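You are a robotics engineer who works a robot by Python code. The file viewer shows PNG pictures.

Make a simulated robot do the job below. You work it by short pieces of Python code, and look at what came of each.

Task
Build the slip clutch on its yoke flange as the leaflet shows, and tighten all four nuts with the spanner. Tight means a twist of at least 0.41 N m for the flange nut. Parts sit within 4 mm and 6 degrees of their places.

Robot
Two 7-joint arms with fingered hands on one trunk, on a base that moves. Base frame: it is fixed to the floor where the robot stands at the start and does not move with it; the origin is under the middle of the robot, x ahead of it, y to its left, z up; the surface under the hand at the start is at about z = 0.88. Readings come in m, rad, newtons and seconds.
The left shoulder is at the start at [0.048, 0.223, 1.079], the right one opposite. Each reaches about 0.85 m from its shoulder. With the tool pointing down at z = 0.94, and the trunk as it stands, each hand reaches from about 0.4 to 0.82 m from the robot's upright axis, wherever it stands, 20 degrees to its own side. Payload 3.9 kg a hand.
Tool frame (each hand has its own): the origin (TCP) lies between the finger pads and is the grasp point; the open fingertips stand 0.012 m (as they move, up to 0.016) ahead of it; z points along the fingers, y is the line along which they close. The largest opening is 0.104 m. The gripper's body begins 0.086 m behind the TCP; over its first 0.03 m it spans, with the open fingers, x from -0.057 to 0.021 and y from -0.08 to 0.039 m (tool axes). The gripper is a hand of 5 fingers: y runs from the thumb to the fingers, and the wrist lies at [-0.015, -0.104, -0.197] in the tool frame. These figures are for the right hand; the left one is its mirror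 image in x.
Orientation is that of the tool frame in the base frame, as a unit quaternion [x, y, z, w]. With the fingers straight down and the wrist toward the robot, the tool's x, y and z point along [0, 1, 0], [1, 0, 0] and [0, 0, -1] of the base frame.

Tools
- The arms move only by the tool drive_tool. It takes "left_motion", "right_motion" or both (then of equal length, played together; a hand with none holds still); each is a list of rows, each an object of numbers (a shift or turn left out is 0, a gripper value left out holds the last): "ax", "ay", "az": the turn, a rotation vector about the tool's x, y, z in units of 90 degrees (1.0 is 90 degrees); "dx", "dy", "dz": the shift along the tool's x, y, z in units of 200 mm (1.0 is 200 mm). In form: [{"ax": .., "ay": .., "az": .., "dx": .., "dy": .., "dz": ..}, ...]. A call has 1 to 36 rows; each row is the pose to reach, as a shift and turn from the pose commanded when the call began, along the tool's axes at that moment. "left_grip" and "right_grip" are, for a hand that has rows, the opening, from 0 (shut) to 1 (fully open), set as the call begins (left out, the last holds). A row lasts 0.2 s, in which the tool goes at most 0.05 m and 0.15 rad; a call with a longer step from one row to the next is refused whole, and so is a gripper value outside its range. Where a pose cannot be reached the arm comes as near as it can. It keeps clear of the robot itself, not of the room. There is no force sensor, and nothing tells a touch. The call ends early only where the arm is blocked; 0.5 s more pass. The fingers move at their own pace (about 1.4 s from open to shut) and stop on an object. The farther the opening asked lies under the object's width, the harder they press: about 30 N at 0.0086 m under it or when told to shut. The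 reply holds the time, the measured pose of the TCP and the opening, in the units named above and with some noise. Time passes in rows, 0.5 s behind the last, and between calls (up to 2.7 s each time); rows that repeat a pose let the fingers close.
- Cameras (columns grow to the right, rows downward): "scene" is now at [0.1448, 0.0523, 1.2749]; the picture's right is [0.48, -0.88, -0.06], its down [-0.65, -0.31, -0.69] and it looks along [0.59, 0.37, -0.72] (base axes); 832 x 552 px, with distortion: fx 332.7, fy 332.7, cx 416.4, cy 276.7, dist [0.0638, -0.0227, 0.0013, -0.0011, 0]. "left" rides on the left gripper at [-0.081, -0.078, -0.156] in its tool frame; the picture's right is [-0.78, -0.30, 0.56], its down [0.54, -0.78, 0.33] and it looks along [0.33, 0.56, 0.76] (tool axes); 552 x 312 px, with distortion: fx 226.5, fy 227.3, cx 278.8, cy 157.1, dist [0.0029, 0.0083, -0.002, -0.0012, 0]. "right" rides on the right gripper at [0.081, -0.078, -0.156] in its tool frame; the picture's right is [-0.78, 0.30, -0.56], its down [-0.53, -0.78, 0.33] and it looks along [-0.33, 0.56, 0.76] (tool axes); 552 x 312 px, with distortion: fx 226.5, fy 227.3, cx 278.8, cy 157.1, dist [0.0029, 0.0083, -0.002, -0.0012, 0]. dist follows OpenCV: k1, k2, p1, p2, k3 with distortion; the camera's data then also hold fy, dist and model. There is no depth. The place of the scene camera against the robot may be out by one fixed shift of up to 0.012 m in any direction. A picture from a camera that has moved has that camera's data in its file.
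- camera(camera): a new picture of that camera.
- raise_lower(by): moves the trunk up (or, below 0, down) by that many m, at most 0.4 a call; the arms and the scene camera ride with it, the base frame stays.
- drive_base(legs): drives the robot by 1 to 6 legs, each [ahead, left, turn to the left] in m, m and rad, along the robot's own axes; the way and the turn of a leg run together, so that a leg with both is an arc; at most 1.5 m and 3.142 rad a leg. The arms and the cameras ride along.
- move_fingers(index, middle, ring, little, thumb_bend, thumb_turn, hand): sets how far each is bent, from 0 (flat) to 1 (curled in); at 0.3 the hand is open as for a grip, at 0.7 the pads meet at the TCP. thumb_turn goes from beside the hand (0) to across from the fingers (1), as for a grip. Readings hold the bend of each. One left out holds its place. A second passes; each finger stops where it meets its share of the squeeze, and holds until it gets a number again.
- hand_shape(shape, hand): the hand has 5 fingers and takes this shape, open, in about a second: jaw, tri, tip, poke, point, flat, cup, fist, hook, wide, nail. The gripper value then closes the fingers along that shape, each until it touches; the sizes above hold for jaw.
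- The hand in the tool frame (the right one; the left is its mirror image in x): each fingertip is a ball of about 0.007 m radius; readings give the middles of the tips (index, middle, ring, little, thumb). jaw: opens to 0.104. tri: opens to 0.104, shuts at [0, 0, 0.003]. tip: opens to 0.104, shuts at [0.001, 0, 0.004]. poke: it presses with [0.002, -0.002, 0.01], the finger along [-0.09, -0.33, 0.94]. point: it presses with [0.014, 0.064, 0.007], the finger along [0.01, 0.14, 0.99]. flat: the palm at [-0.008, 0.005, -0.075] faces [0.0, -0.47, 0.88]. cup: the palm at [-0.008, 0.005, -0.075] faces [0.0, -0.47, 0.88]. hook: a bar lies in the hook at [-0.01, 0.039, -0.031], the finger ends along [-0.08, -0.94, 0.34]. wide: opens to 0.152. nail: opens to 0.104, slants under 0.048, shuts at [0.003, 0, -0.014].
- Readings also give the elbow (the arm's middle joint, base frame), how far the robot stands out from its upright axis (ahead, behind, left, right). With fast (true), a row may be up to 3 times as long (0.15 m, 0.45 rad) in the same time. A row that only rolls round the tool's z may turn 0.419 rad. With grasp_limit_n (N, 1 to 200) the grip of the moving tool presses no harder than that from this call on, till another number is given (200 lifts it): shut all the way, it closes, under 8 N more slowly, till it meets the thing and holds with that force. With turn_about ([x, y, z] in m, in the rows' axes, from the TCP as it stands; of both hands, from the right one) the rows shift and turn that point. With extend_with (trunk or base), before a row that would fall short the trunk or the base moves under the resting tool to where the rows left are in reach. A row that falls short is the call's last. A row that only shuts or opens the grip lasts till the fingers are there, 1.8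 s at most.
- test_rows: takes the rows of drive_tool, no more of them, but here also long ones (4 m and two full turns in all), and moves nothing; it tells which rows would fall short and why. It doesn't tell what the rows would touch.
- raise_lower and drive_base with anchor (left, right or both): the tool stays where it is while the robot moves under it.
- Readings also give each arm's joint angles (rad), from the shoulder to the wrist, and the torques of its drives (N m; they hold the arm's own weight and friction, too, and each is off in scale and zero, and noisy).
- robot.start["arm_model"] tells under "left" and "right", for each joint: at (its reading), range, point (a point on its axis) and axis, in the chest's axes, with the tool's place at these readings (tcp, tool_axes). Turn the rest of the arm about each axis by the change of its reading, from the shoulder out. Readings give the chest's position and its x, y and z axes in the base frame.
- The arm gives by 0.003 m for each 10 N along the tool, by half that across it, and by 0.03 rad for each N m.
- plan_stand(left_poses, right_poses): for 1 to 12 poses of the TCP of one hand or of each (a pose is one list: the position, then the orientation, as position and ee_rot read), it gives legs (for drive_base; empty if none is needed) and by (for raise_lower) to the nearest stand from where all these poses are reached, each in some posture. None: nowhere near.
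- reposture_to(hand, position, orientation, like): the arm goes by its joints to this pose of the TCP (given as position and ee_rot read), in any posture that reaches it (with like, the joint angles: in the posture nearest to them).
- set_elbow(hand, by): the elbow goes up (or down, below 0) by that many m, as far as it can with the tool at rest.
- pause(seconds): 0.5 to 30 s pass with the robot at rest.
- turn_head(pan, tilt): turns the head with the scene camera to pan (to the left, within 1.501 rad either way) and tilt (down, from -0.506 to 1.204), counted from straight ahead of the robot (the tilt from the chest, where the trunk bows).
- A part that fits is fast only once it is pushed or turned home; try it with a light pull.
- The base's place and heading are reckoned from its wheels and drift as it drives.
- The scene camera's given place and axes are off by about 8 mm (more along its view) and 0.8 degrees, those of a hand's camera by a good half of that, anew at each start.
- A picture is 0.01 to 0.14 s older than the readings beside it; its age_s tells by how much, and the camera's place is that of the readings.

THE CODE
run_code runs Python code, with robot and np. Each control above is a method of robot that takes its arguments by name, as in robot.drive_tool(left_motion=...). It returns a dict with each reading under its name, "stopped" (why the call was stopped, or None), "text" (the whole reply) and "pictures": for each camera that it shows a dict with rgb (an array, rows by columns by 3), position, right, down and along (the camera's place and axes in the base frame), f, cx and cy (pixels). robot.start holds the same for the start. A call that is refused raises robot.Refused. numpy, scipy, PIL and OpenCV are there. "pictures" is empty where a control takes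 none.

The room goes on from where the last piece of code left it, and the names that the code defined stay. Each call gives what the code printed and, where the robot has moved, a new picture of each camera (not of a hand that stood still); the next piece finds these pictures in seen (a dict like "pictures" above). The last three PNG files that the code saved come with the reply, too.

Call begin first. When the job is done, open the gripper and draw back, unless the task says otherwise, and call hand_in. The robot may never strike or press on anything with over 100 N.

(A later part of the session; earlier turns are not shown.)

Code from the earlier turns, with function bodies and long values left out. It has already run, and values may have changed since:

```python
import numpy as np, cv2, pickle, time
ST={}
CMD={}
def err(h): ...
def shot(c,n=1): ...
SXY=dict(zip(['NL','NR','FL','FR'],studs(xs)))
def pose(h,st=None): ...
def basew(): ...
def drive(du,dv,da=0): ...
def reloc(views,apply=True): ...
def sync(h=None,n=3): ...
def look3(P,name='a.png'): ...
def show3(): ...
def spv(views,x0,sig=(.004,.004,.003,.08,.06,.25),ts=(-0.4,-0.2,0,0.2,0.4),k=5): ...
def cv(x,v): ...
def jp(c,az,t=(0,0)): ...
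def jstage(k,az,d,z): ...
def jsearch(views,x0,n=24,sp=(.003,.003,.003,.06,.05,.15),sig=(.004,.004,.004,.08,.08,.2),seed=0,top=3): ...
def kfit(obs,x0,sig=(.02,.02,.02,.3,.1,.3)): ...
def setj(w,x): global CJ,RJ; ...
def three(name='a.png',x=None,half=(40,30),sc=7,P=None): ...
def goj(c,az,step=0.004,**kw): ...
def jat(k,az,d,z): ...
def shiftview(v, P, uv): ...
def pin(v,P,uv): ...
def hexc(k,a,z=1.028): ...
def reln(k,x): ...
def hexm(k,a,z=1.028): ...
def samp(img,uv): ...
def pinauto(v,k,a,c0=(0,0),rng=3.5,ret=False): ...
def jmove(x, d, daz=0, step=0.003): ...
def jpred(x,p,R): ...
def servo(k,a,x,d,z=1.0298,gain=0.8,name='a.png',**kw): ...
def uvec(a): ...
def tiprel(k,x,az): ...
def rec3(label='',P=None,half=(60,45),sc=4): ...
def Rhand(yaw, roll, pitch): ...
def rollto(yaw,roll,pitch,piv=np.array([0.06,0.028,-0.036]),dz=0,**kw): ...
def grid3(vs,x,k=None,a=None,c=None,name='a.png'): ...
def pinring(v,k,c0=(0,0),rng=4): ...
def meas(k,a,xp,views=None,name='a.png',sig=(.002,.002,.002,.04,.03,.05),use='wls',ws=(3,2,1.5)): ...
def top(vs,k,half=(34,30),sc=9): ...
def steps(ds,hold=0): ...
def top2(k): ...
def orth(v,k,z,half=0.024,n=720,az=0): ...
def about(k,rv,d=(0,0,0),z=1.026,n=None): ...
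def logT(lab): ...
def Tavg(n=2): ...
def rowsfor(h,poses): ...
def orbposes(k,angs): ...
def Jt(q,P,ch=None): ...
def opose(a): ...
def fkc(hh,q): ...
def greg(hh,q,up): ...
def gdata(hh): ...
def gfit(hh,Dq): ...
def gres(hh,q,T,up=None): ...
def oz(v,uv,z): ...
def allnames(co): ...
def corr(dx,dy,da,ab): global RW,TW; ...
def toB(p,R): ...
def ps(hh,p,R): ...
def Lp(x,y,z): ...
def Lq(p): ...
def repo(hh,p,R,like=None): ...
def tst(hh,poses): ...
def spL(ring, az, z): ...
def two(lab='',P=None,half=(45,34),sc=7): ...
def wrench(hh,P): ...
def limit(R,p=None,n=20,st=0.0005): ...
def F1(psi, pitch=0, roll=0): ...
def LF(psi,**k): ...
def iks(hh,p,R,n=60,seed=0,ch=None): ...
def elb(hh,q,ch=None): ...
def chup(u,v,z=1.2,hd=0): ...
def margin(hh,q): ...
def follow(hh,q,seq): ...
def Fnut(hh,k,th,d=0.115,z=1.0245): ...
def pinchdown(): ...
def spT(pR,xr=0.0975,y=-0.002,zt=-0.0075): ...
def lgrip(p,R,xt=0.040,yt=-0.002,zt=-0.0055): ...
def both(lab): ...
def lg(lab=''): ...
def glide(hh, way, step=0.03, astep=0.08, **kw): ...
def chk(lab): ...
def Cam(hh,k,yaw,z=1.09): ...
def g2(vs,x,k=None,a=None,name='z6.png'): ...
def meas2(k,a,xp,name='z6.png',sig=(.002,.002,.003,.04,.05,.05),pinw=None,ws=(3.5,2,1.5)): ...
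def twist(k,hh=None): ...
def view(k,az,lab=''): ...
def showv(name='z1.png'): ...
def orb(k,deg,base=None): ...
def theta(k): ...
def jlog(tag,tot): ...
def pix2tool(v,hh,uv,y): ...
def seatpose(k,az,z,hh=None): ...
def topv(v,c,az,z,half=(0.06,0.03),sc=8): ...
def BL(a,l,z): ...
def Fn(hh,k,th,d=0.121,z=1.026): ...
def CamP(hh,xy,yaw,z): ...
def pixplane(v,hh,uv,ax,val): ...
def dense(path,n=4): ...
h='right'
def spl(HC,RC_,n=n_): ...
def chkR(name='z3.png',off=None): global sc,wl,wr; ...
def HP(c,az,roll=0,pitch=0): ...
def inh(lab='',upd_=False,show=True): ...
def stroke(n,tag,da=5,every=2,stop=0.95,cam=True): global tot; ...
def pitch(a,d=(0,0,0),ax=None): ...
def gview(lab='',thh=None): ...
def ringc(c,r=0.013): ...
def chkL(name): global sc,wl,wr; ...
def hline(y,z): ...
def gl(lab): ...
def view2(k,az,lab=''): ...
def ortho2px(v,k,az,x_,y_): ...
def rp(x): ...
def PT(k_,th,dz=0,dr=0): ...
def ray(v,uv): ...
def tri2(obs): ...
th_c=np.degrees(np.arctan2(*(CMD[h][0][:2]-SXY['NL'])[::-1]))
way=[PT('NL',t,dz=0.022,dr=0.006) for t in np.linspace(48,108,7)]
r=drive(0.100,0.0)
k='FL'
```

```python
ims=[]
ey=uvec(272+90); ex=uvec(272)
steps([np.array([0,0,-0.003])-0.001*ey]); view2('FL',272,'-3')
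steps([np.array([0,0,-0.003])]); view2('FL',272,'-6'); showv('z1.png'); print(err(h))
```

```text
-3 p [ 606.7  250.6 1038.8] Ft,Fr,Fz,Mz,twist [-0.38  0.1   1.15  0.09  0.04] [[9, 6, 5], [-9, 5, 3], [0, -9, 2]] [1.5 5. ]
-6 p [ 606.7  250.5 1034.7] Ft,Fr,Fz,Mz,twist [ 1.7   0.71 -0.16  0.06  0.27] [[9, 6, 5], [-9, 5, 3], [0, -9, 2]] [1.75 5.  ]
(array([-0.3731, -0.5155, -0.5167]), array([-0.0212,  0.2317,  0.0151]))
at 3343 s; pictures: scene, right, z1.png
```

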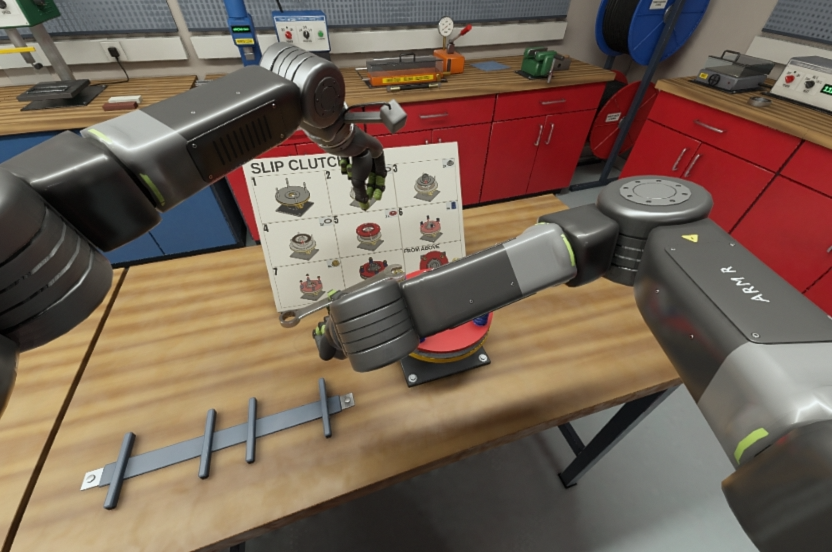

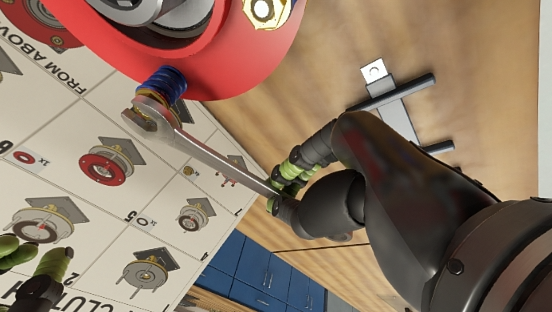

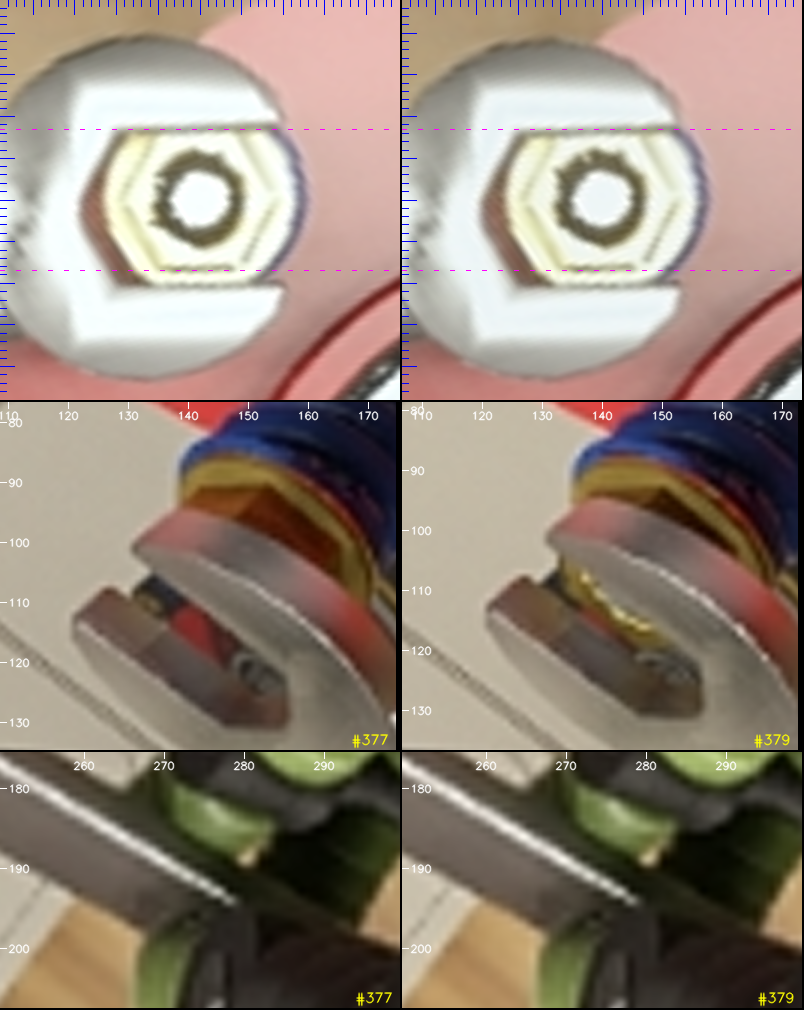

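```python
ims=[]
steps([0.0007*ey]); view2('FL',272,'y')
steps([np.array([0,0,-0.003])]); view2('FL',272,'-9'); showv('z1.png'); print(err(h))
```

```text
y p [ 606.7  251.2 1034.3] Ft,Fr,Fz,Mz,twist [0.8  0.58 0.57 0.07 0.17] [[9, 6, 5], [-9, 5, 3], [0, -9, 2]] [1.5 5. ]
-9 p [ 607.5  250.4 1032.3] Ft,Fr,Fz,Mz,twist [0.24 0.35 0.49 0.1  0.13] [[9, 6, 5], [-9, 5, 3], [0, -9, 2]] [1.5 5. ]
(array([-0.2754, -0.6602,  0.0833]), array([-0.0931,  0.2862, -0.1612]))
at 3345 s; pictures: scene, right, z1.png
```

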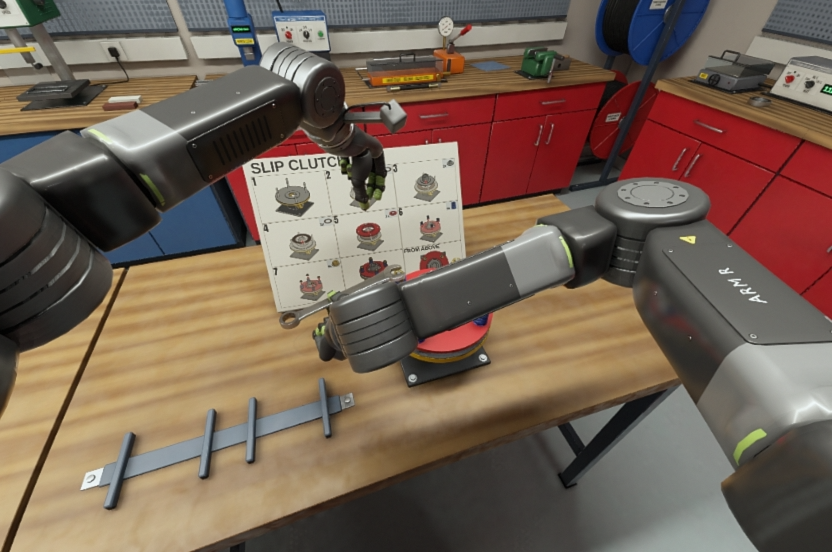

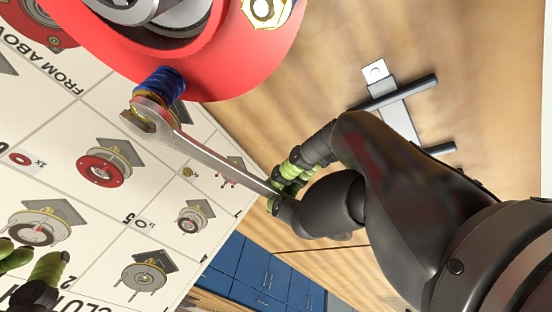

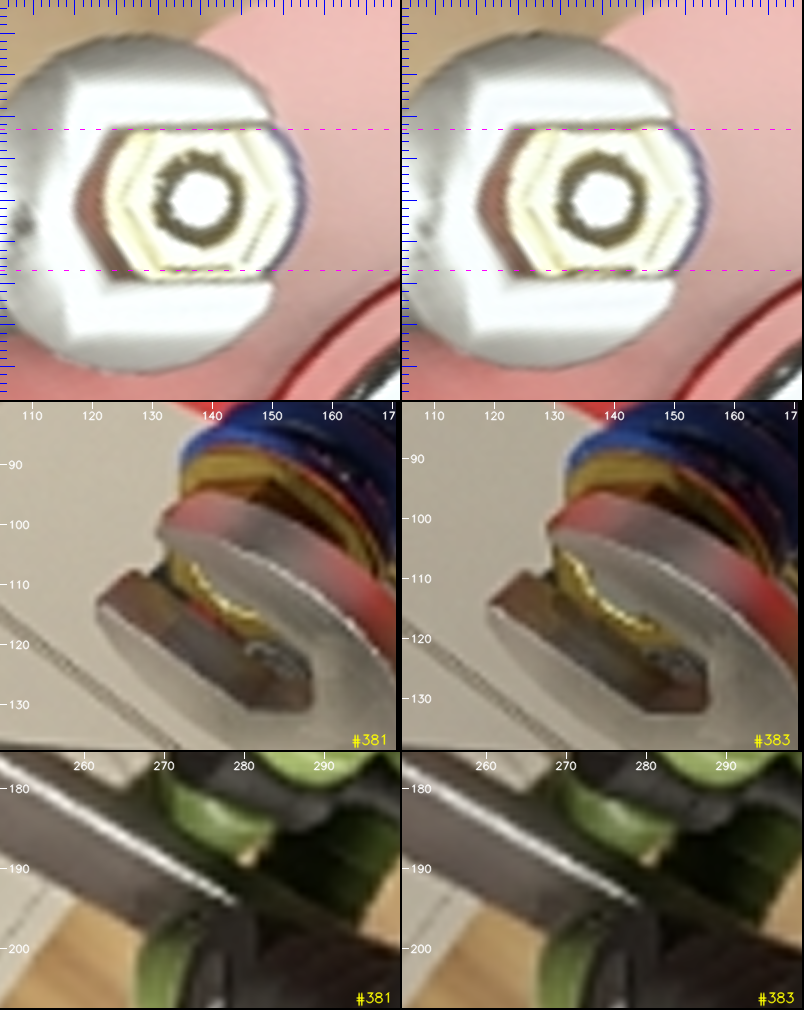

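```python
ims=[]
about(k,[0,0,-1.2],d=(0,0,-0.002)); view2('FL',272,'a')
steps([np.array([0,0,-0.002])]); view2('FL',272,'b'); showv('z1.png'); print(err(h))
```

```text
a p [ 608.3  250.3 1030.2] Ft,Fr,Fz,Mz,twist [0.17 0.25 1.14 0.06 0.08] [[9, 6, 5], [-9, 5, 3], [0, -9, 2]] [1.5 5. ]
b p [ 610.5  251.6 1029. ] Ft,Fr,Fz,Mz,twist [ 0.07 -1.01  0.74  0.04  0.05] [[9, 6, 5], [-9, 5, 3], [0, -9, 2]] [1.5 5. ]
(array([ 0.1994, -0.2809,  0.7833]), array([-0.0247, -0.1294, -0.2337]))
at 3346 s; pictures: scene, right, z1.png
```

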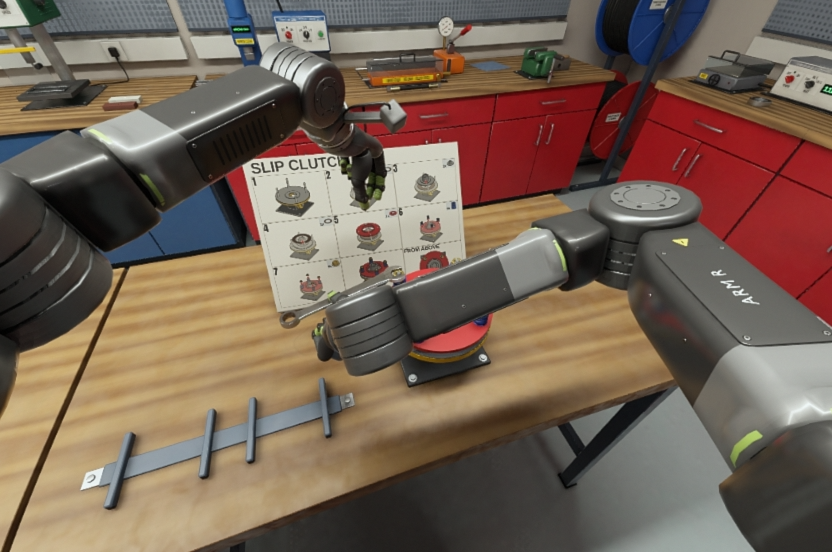

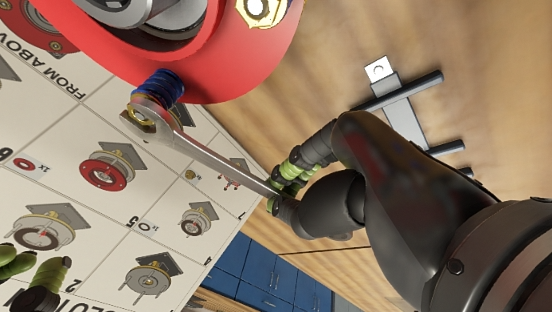

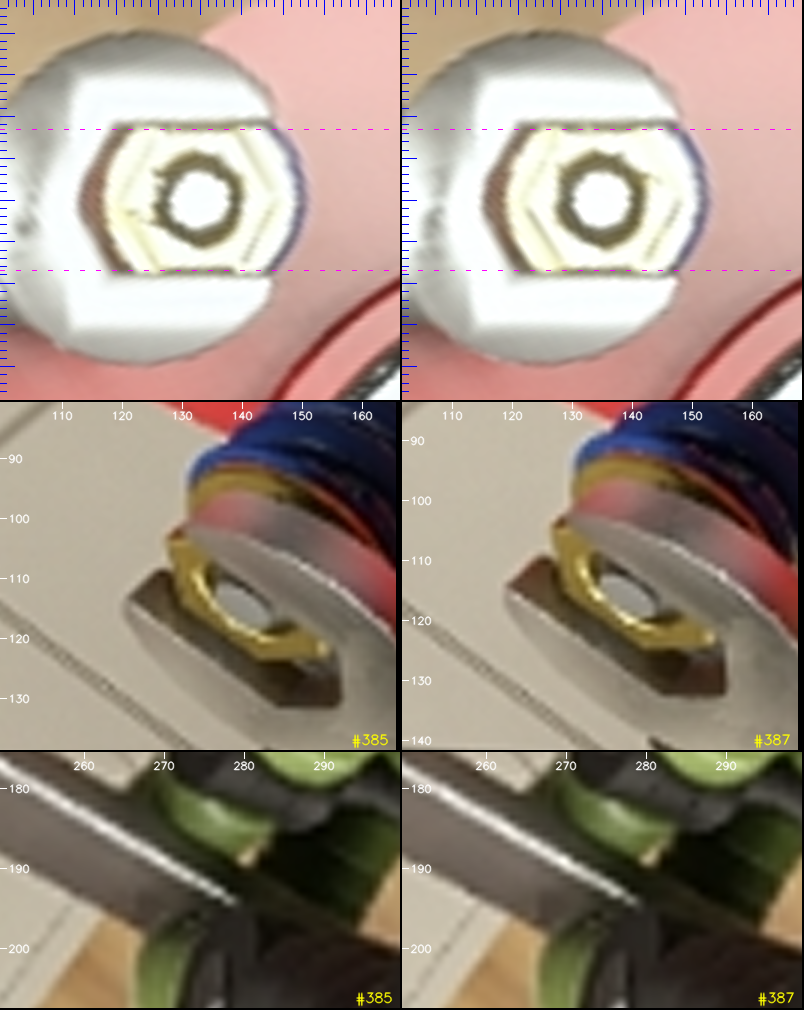

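```python
ims=[]
steps([np.array([0,0,-0.0025])+0.001*ex]); view2('FL',272,'a')
steps([np.array([0,0,-0.0015])+0.003*ex]); view2('FL',272,'b'); showv('z1.png'); print(err(h))
```

```text
a p [ 608.8  250.  1025.2] Ft,Fr,Fz,Mz,twist [ 0.88 -1.    0.11  0.11  0.22] [[9, 6, 5], [-9, 5, 3], [0, -9, 2]] [1.25 5.  ]
b p [ 607.7  248.6 1023.6] Ft,Fr,Fz,Mz,twist [ 0.14 -1.84  0.53  0.01  0.03] [[9, 6, 5], [-9, 5, 3], [-1, -9, 2]] [1.25 5.  ]
(array([-2.6476,  0.7384, -0.6167]), array([-0.138 , -0.0143, -0.2253]))
at 3348 s; pictures: scene, right, z1.png
```

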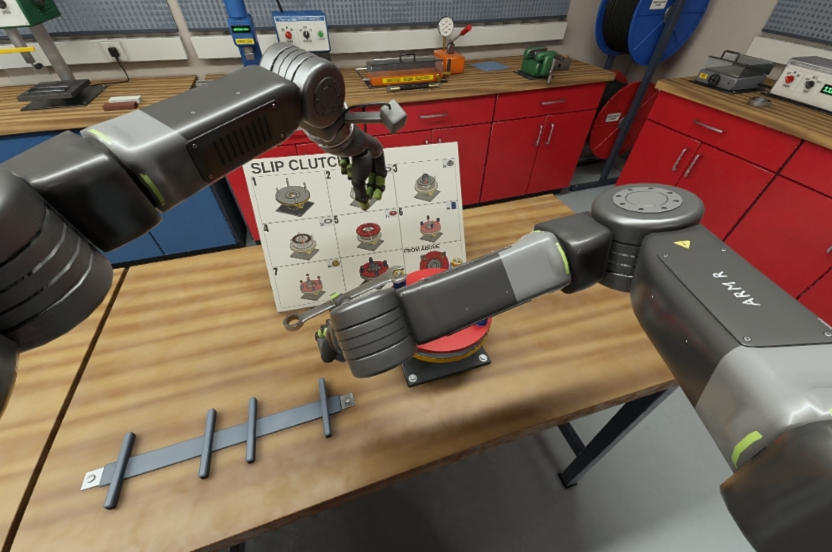

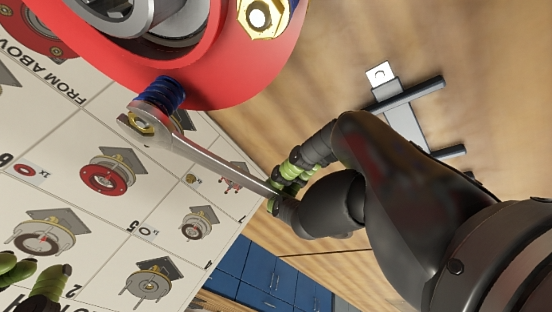

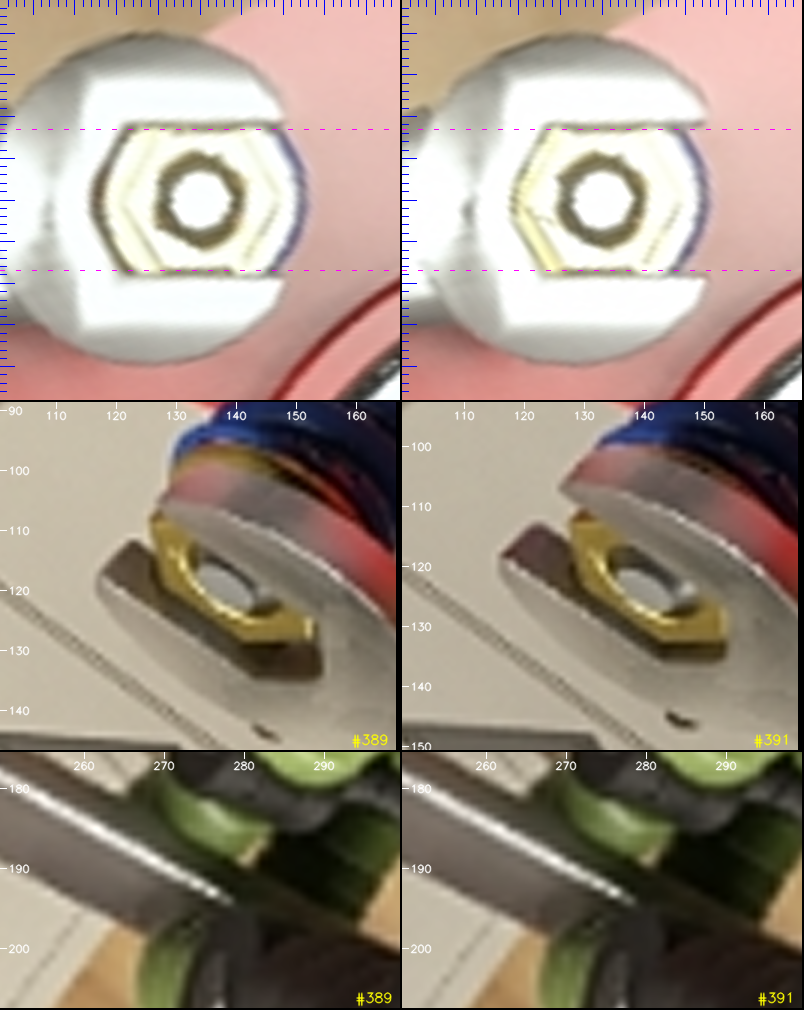

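```python
ims=[]
steps([-0.001*ex]); about(k,[0,0,1.0]); about(k,[0,0,-1.0]); view2('FL',272,'a')
az0=272; tot=0
stroke(2,'FL1',da=4,every=1,stop=1.1); showv('z1.png'); print(err(h))
```

```text
a p [ 609.4  248.9 1024.3] Ft,Fr,Fz,Mz,twist [1.14 0.17 0.29 0.1  0.23] [[9, 6, 5], [-9, 5, 3], [0, -9, 2]] [1.5 5. ]
4 th 104.8 g [ 0.97  0.77  0.44 -0.27 -0.37 -0.16  0.04] [ 1.54  0.    0.78 -0.    0.18] err [-2.7 -1.6  0.3]
    p [ 615.7  249.5 1024.5] Ft,Fr,Fz,Mz,twist [ 1.54  0.    0.78 -0.    0.18] [[9, 6, 5], [-9, 5, 3], [0, -9, 2]] [2.5 5. ]
8 th 99.9 g [ 0.08 -0.65  0.31 -0.54 -0.49 -0.16  0.06] [ 2.57  1.04 -0.07  0.11  0.41] err [-1.  -1.2  0.8]
    p [ 625.6  251.5 1025. ] Ft,Fr,Fz,Mz,twist [ 2.57  1.04 -0.07  0.11  0.41] [[9, 6, 5], [-9, 5, 3], [0, -9, 2]] [2.5 5. ]
(array([-1.0046, -1.2245,  0.7833]), array([-0.0447, -0.1116, -0.0824]))
at 3352 s; pictures: scene, right, z1.png
```

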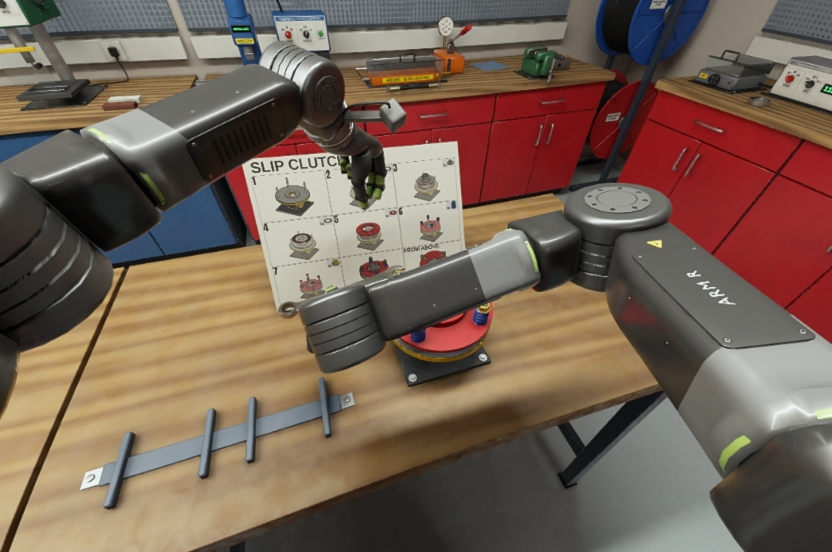

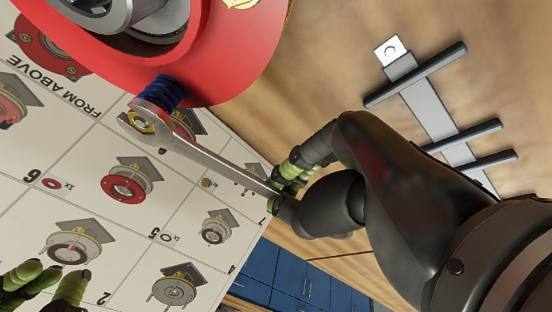

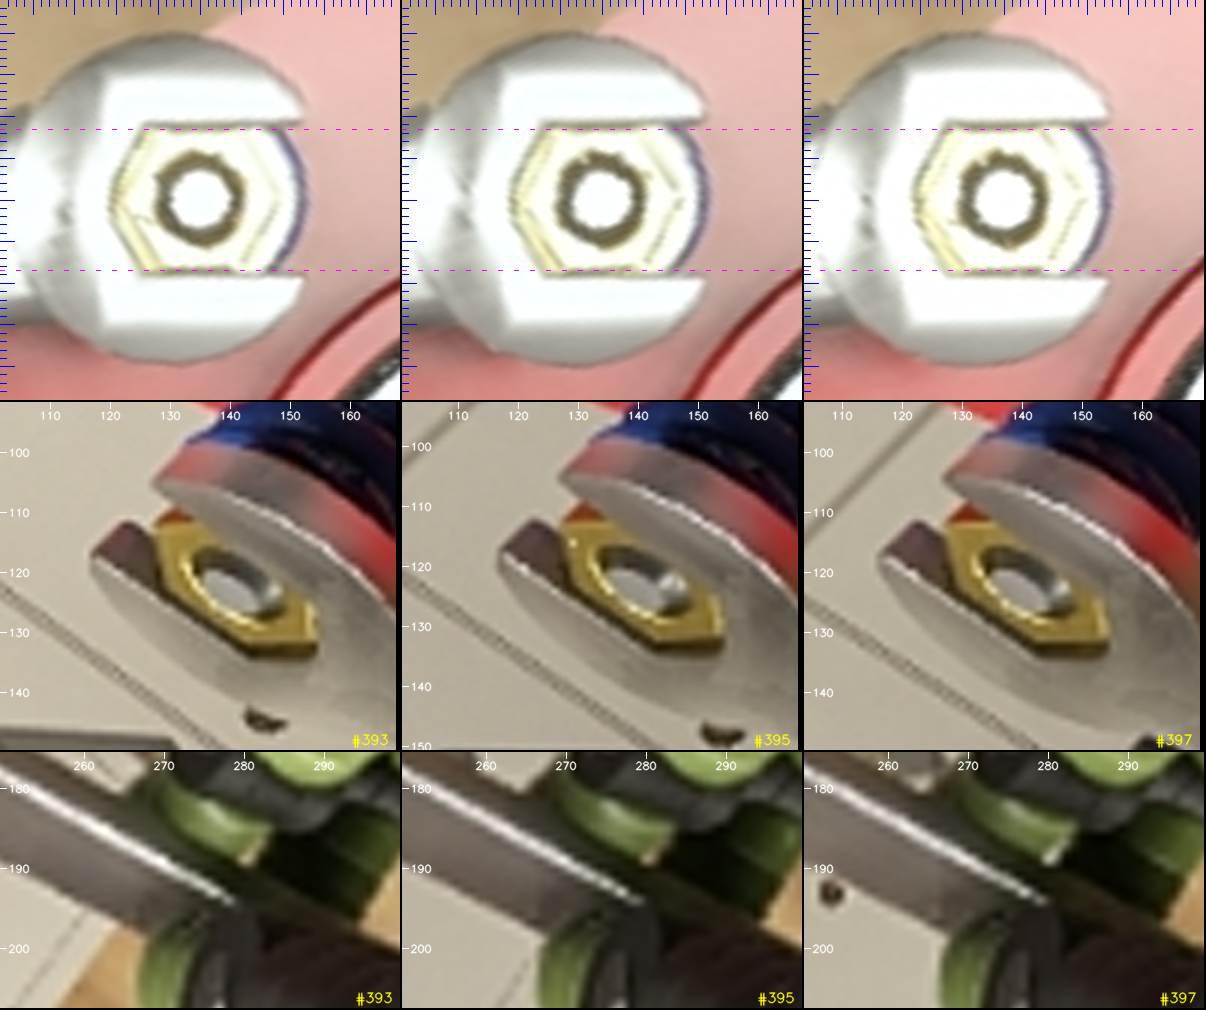

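```python
ims=[]
steps([np.array([0,0,0.001])])
stroke(6,'FL1',da=5,every=2,stop=1.1); showv('z1.png'); print(err(h))
```

```text
13 th 95.8 g [ 0.4  -0.54  0.63 -0.2  -0.54 -0.45  0.03] [2.45 1.98 0.4  0.07 0.37] err [-3.2  0.3  0.7]
18 th 89.7 g [ 1.29  0.21  0.44 -0.6  -0.47 -0.14 -0.03] [2.5  0.65 0.74 0.01 0.31] err [-0.8  0.1 -0.8]
    p [ 646.6  254.1 1024.4] Ft,Fr,Fz,Mz,twist [2.5  0.65 0.74 0.01 0.31] [[9, 6, 5], [-9, 5, 3], [0, -9, 2]] [2.5  5.25]
23 th 85.1 g [ 0.72 -0.48  0.82 -0.87 -0.49 -0.36 -0.04] [3.26 2.01 0.34 0.07 0.46] err [-1.7 -0.1 -0.1]
28 th 80.4 g [ 0.62  1.34  0.54 -0.5  -0.55 -0.06  0.05] [2.58 0.11 0.8  0.02 0.32] err [-2.3  0.4 -0. ]
    p [ 665.7  252.  1025.2] Ft,Fr,Fz,Mz,twist [2.58 0.11 0.8  0.02 0.32] [[10, 5, 4], [-8, 6, 3], [0, -8, 2]] [3.5 6.5]
33 th 74.8 g [ 0.56  0.04  0.26 -0.75 -0.63 -0.15  0.02] [2.89 1.27 0.39 0.08 0.42] err [-1.2 -0.5  0.8]
38 th 70.4 g [ 0.77  0.11  0.32 -0.79 -0.56 -0.29 -0.  ] [3.06 1.8  0.21 0.07 0.44] err [-2.5 -0.1 -0.6]
    p [ 685.5  245.7 1024.6] Ft,Fr,Fz,Mz,twist [3.06 1.8  0.21 0.07 0.44] [[9, 5, 5], [-10, 6, 3], [0, -8, 2]] [3.5 6.5]
(array([-2.5442, -0.1386, -0.6167]), array([ 0.0869,  0.0995, -0.0021]))
at 3360 s; pictures: scene, right, z1.png
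```

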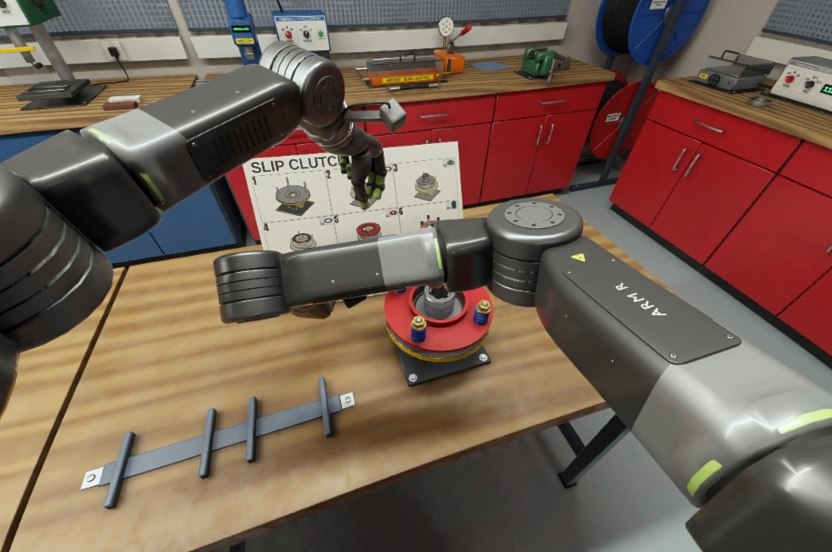

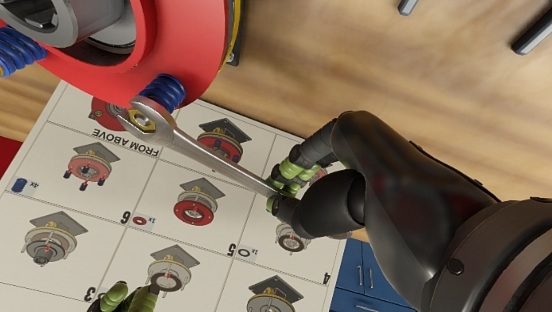

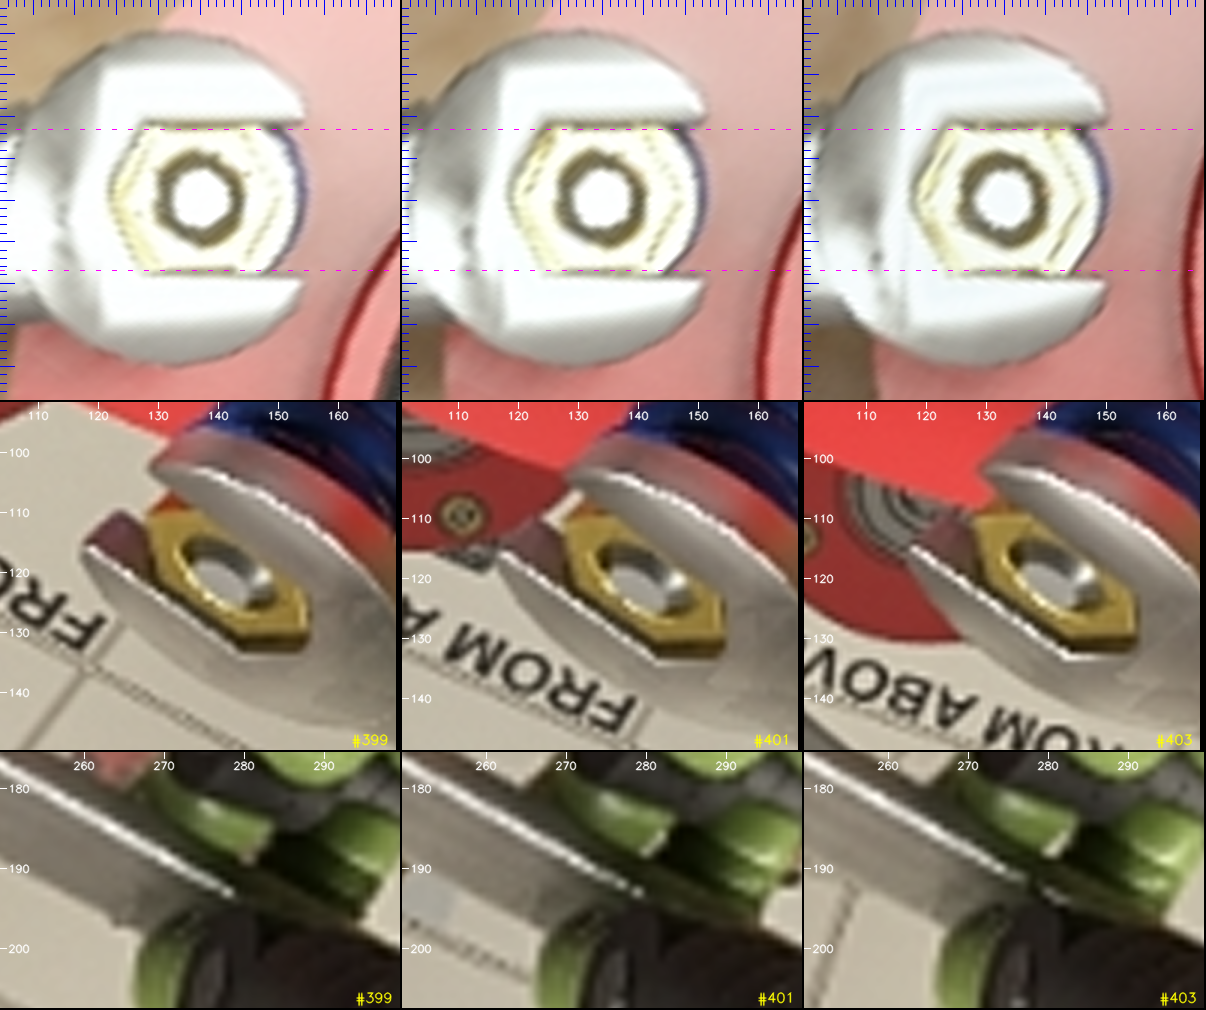

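```python
ims=[]
stroke(5,'FL1',da=5,every=2,stop=1.1); showv('z1.png'); print(err(h))
```

```text
43 th 65.1 g [ 0.72  0.46  0.32 -0.76 -0.58 -0.23 -0.02] [3.01 1.56 0.43 0.05 0.41] err [-1.9  0.1  1.2]
48 th 60.4 g [ 0.63  0.42  0.14 -1.06 -0.69 -0.75 -0.1 ] [ 4.72  3.84 -0.94  0.06  0.62] err [-1.8  1.7 -0.4]
    p [ 704.8  238.2 1024.8] Ft,Fr,Fz,Mz,twist [ 4.72  3.84 -0.94  0.06  0.62] [[9, 5, 5], [-10, 6, 3], [0, -8, 2]] [3.5 6.5]
53 th 55.6 g [ 1.52  1.24  0.28 -1.01 -0.62 -0.41 -0.06] [4.   2.3  0.38 0.05 0.52] err [-2.5  1.4 -0.2]
58 th 50.0 g [ 1.32  2.5   0.06 -0.81 -0.54  0.08 -0.01] [ 3.57 -0.07  0.88  0.    0.42] err [-1.4  0.9 -0.9]
    p [ 721.2  224.4 1024.3] Ft,Fr,Fz,Mz,twist [ 3.57 -0.07  0.88  0.    0.42] [[9, 5, 5], [-9, 6, 3], [0, -8, 2]] [2.5  4.25]
63 th 45.8 g [ 1.32  2.08 -0.05 -0.69 -0.67 -0.25 -0.04] [3.8  1.51 0.66 0.02 0.47] err [-2.4  2.3  0.8]
    p [ 727.6  218.7 1026. ] Ft,Fr,Fz,Mz,twist [3.8  1.51 0.66 0.02 0.47] [[9, 5, 5], [-9, 6, 3], [0, -8, 2]] [2.5  4.25]
(array([-2.3899,  2.3161,  0.7833]), array([-0.2648,  0.3007,  0.1112]))
at 3366 s; pictures: scene, right, z1.png
```

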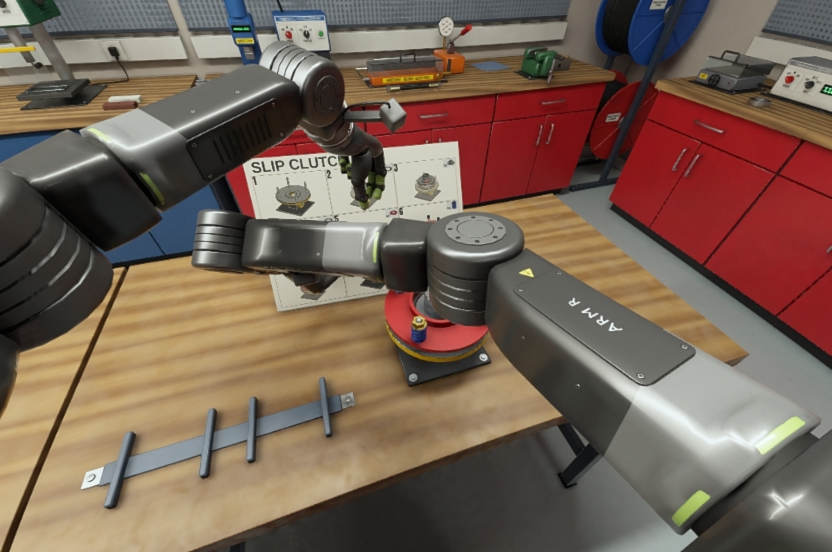

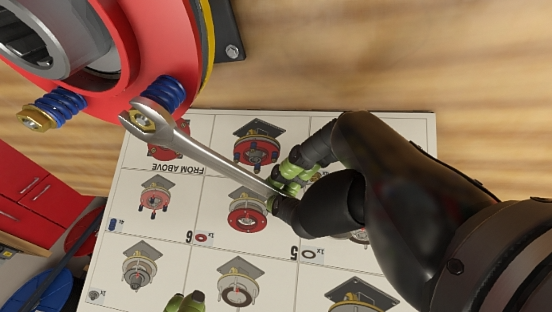

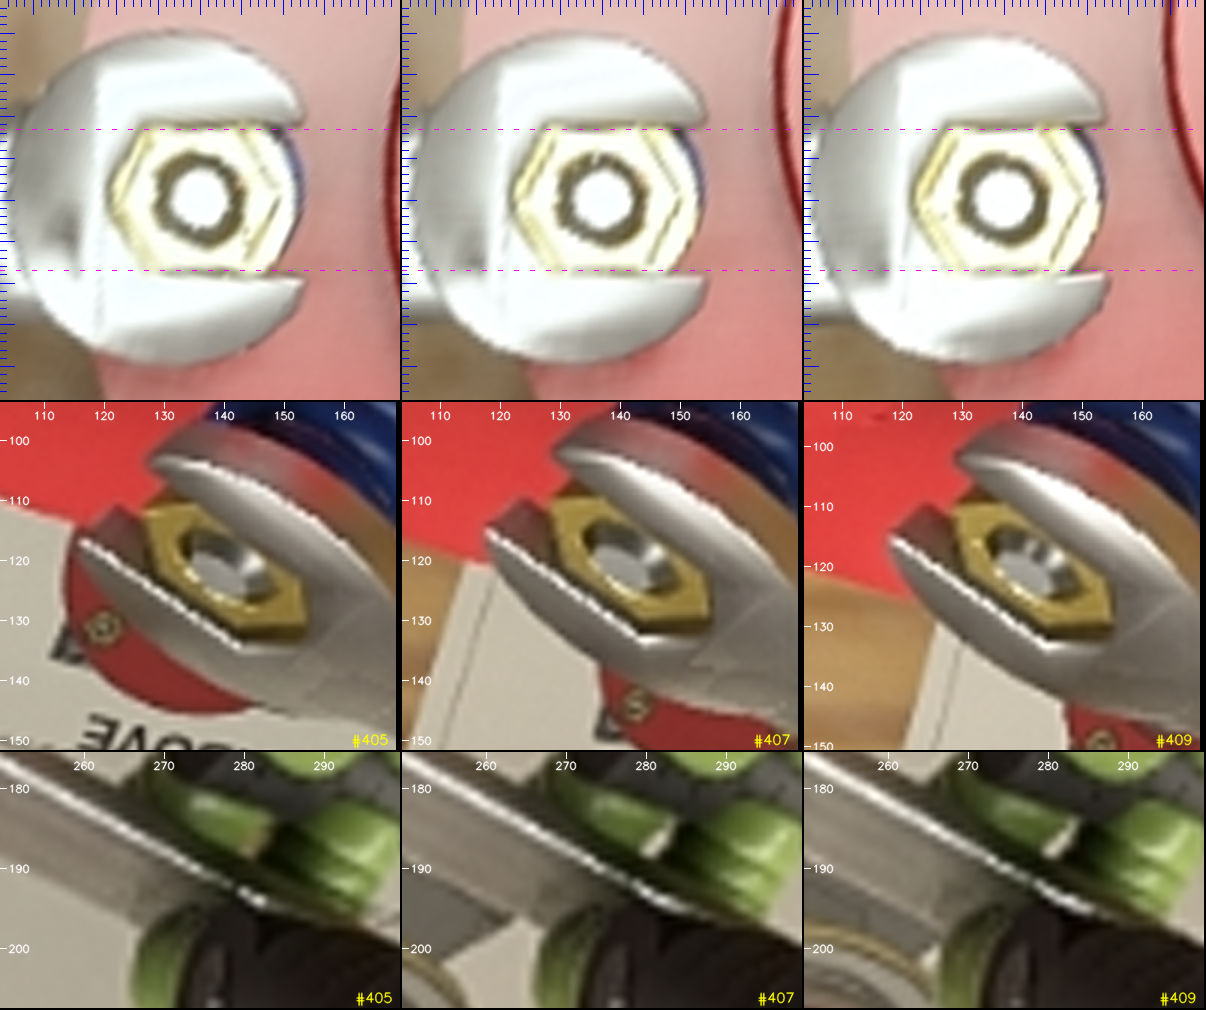

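```python
ims=[]
about(k,[0,0,2.0]); view2(k,210,'back2')
about(k,[0,0,1.2]); steps([-0.002*uvec(210)]); view2(k,210,'back3')
steps([np.array([0,0,0.006]),np.array([0,0,0.006])]); view2(k,210,'up12')
showv('z1.png')
```

```text
back2 p [ 727.3  220.  1027.8] Ft,Fr,Fz,Mz,twist [1.95 0.23 0.59 0.06 0.29] [[9, 5, 5], [-9, 6, 4], [0, -8, 2]] [2.5  4.25]
back3 p [ 726.3  220.7 1025.3] Ft,Fr,Fz,Mz,twist [ 2.21  4.16 -0.33  0.03  0.29] [[9, 5, 5], [-9, 6, 4], [0, -8, 2]] [1.5  5.75]
up12 p [ 726.9  222.3 1037.3] Ft,Fr,Fz,Mz,twist [-0.08  1.69  1.91 -0.01 -0.02] [[8, 7, 5], [-9, 5, 3], [1, -7, 2]] [1.5  5.75]
at 3371 s; pictures: scene, right, z1.png
```

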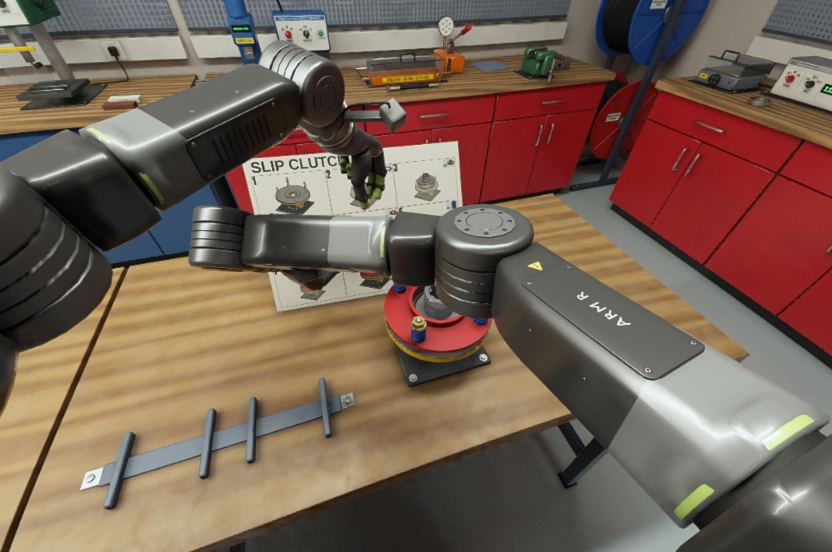

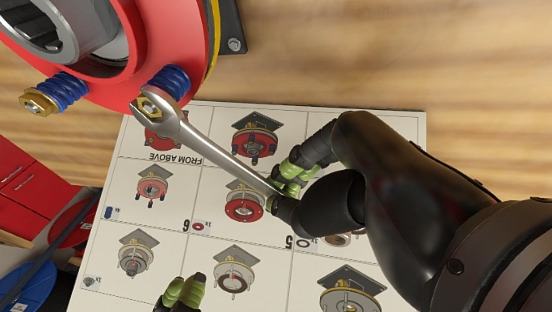

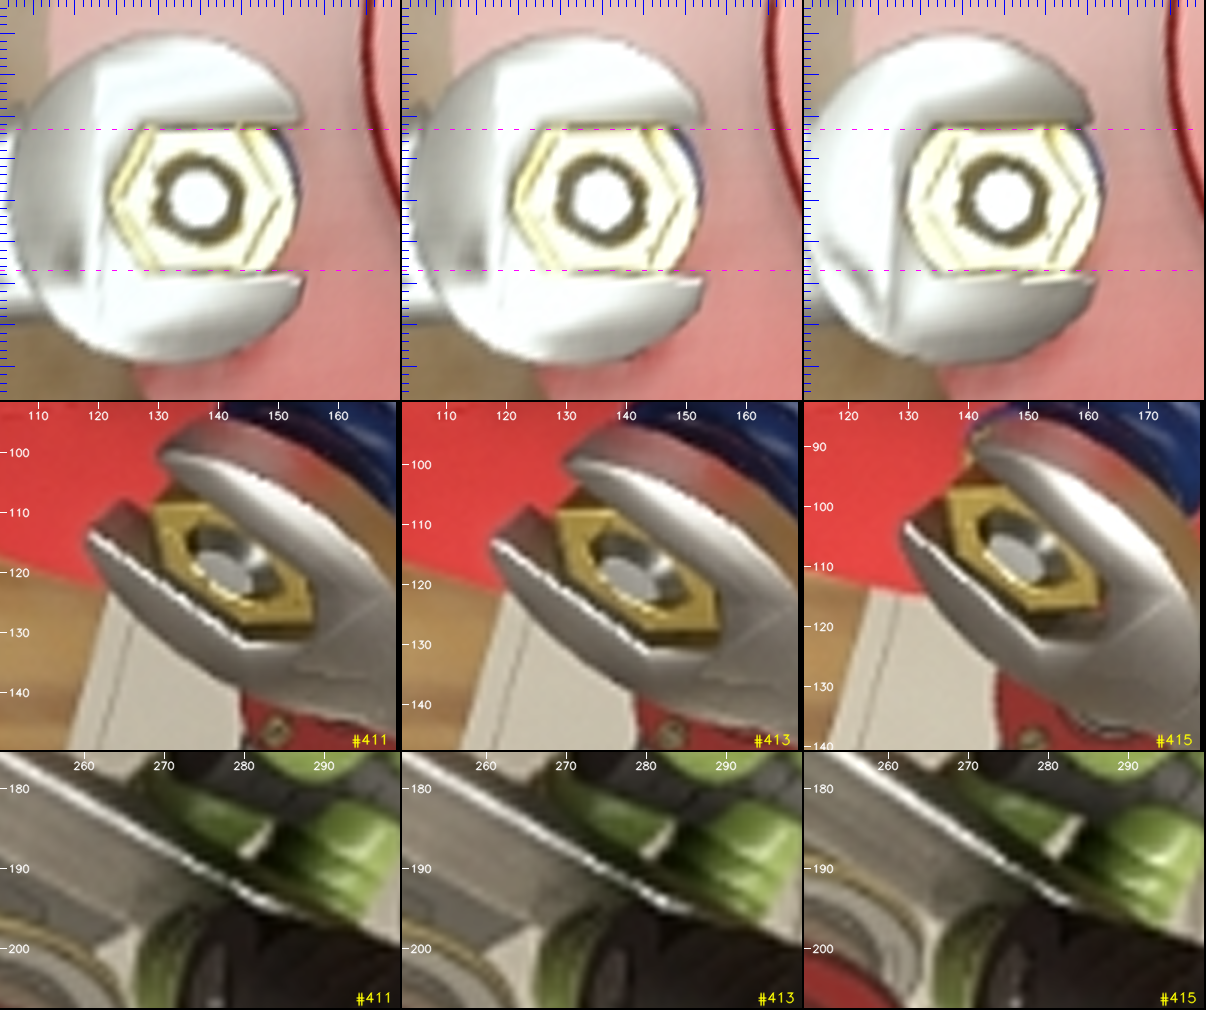

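```python
ims=[]
about(k,[0,0,1.0]); view2(k,210,'yaw')
steps([-0.003*uvec(210)]); view2(k,210,'out')
showv('z1.png')
```

```text
yaw p [ 726.2  222.9 1036.7] Ft,Fr,Fz,Mz,twist [ 1.24  0.65  0.58 -0.02  0.13] [[8, 7, 5], [-9, 5, 3], [1, -7, 2]] [1.75 6.  ]
out p [ 727.   224.6 1037.4] Ft,Fr,Fz,Mz,twist [0.45 0.45 1.22 0.03 0.09] [[8, 7, 5], [-9, 5, 3], [0, -7, 2]] [1.5 6. ]
at 3372 s; pictures: scene, z1.png
```

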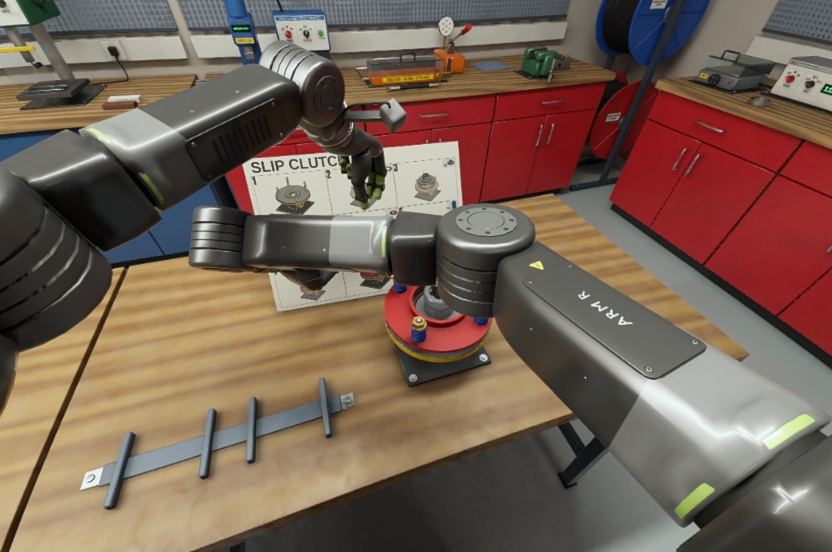

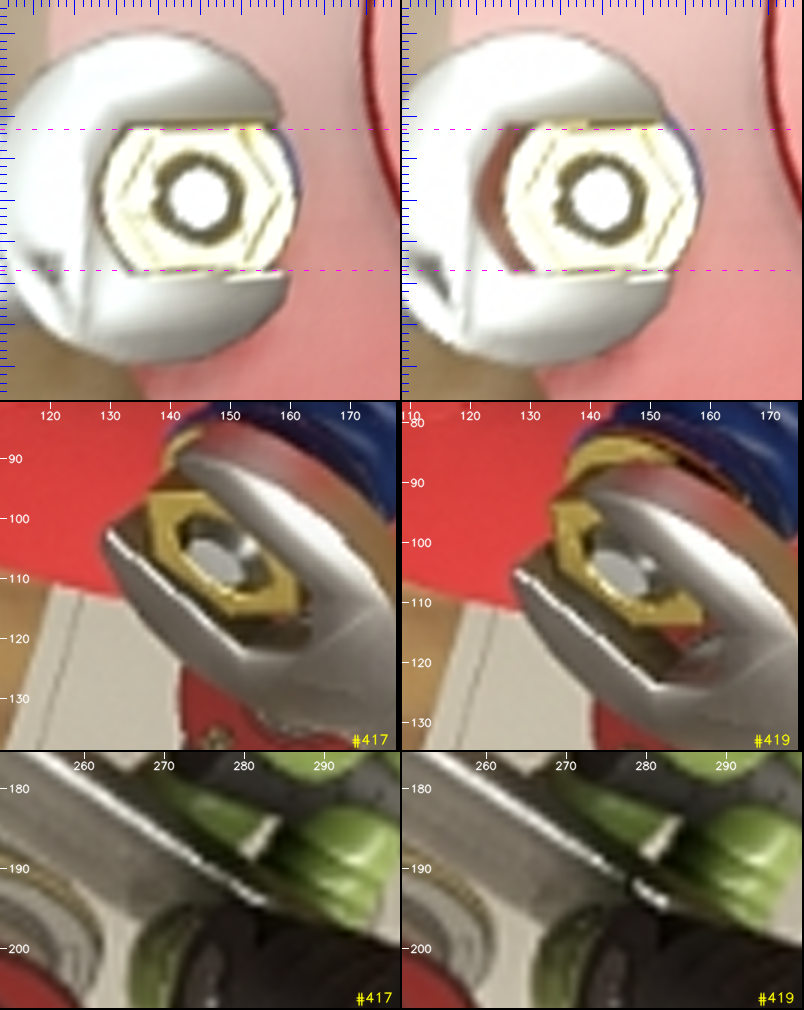

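```python
ims=[]
steps([-0.004*uvec(210)+np.array([0,0,0.002])]); view2(k,210,'out')
steps([np.array([0,0,0.005])]); view2(k,210,'up')
showv('z1.png')
```

```text
out p [ 731.1  226.8 1038.7] Ft,Fr,Fz,Mz,twist [0.01 0.62 1.31 0.03 0.03] [[8, 7, 5], [-9, 5, 3], [0, -7, 2]] [1.5  5.75]
up p [ 731.1  226.8 1043.9] Ft,Fr,Fz,Mz,twist [-0.11 -0.62  1.03  0.02  0.01] [[8, 7, 5], [-9, 5, 3], [0, -7, 2]] [1.5  5.75]
at 3374 s; pictures: scene, right, z1.png
```

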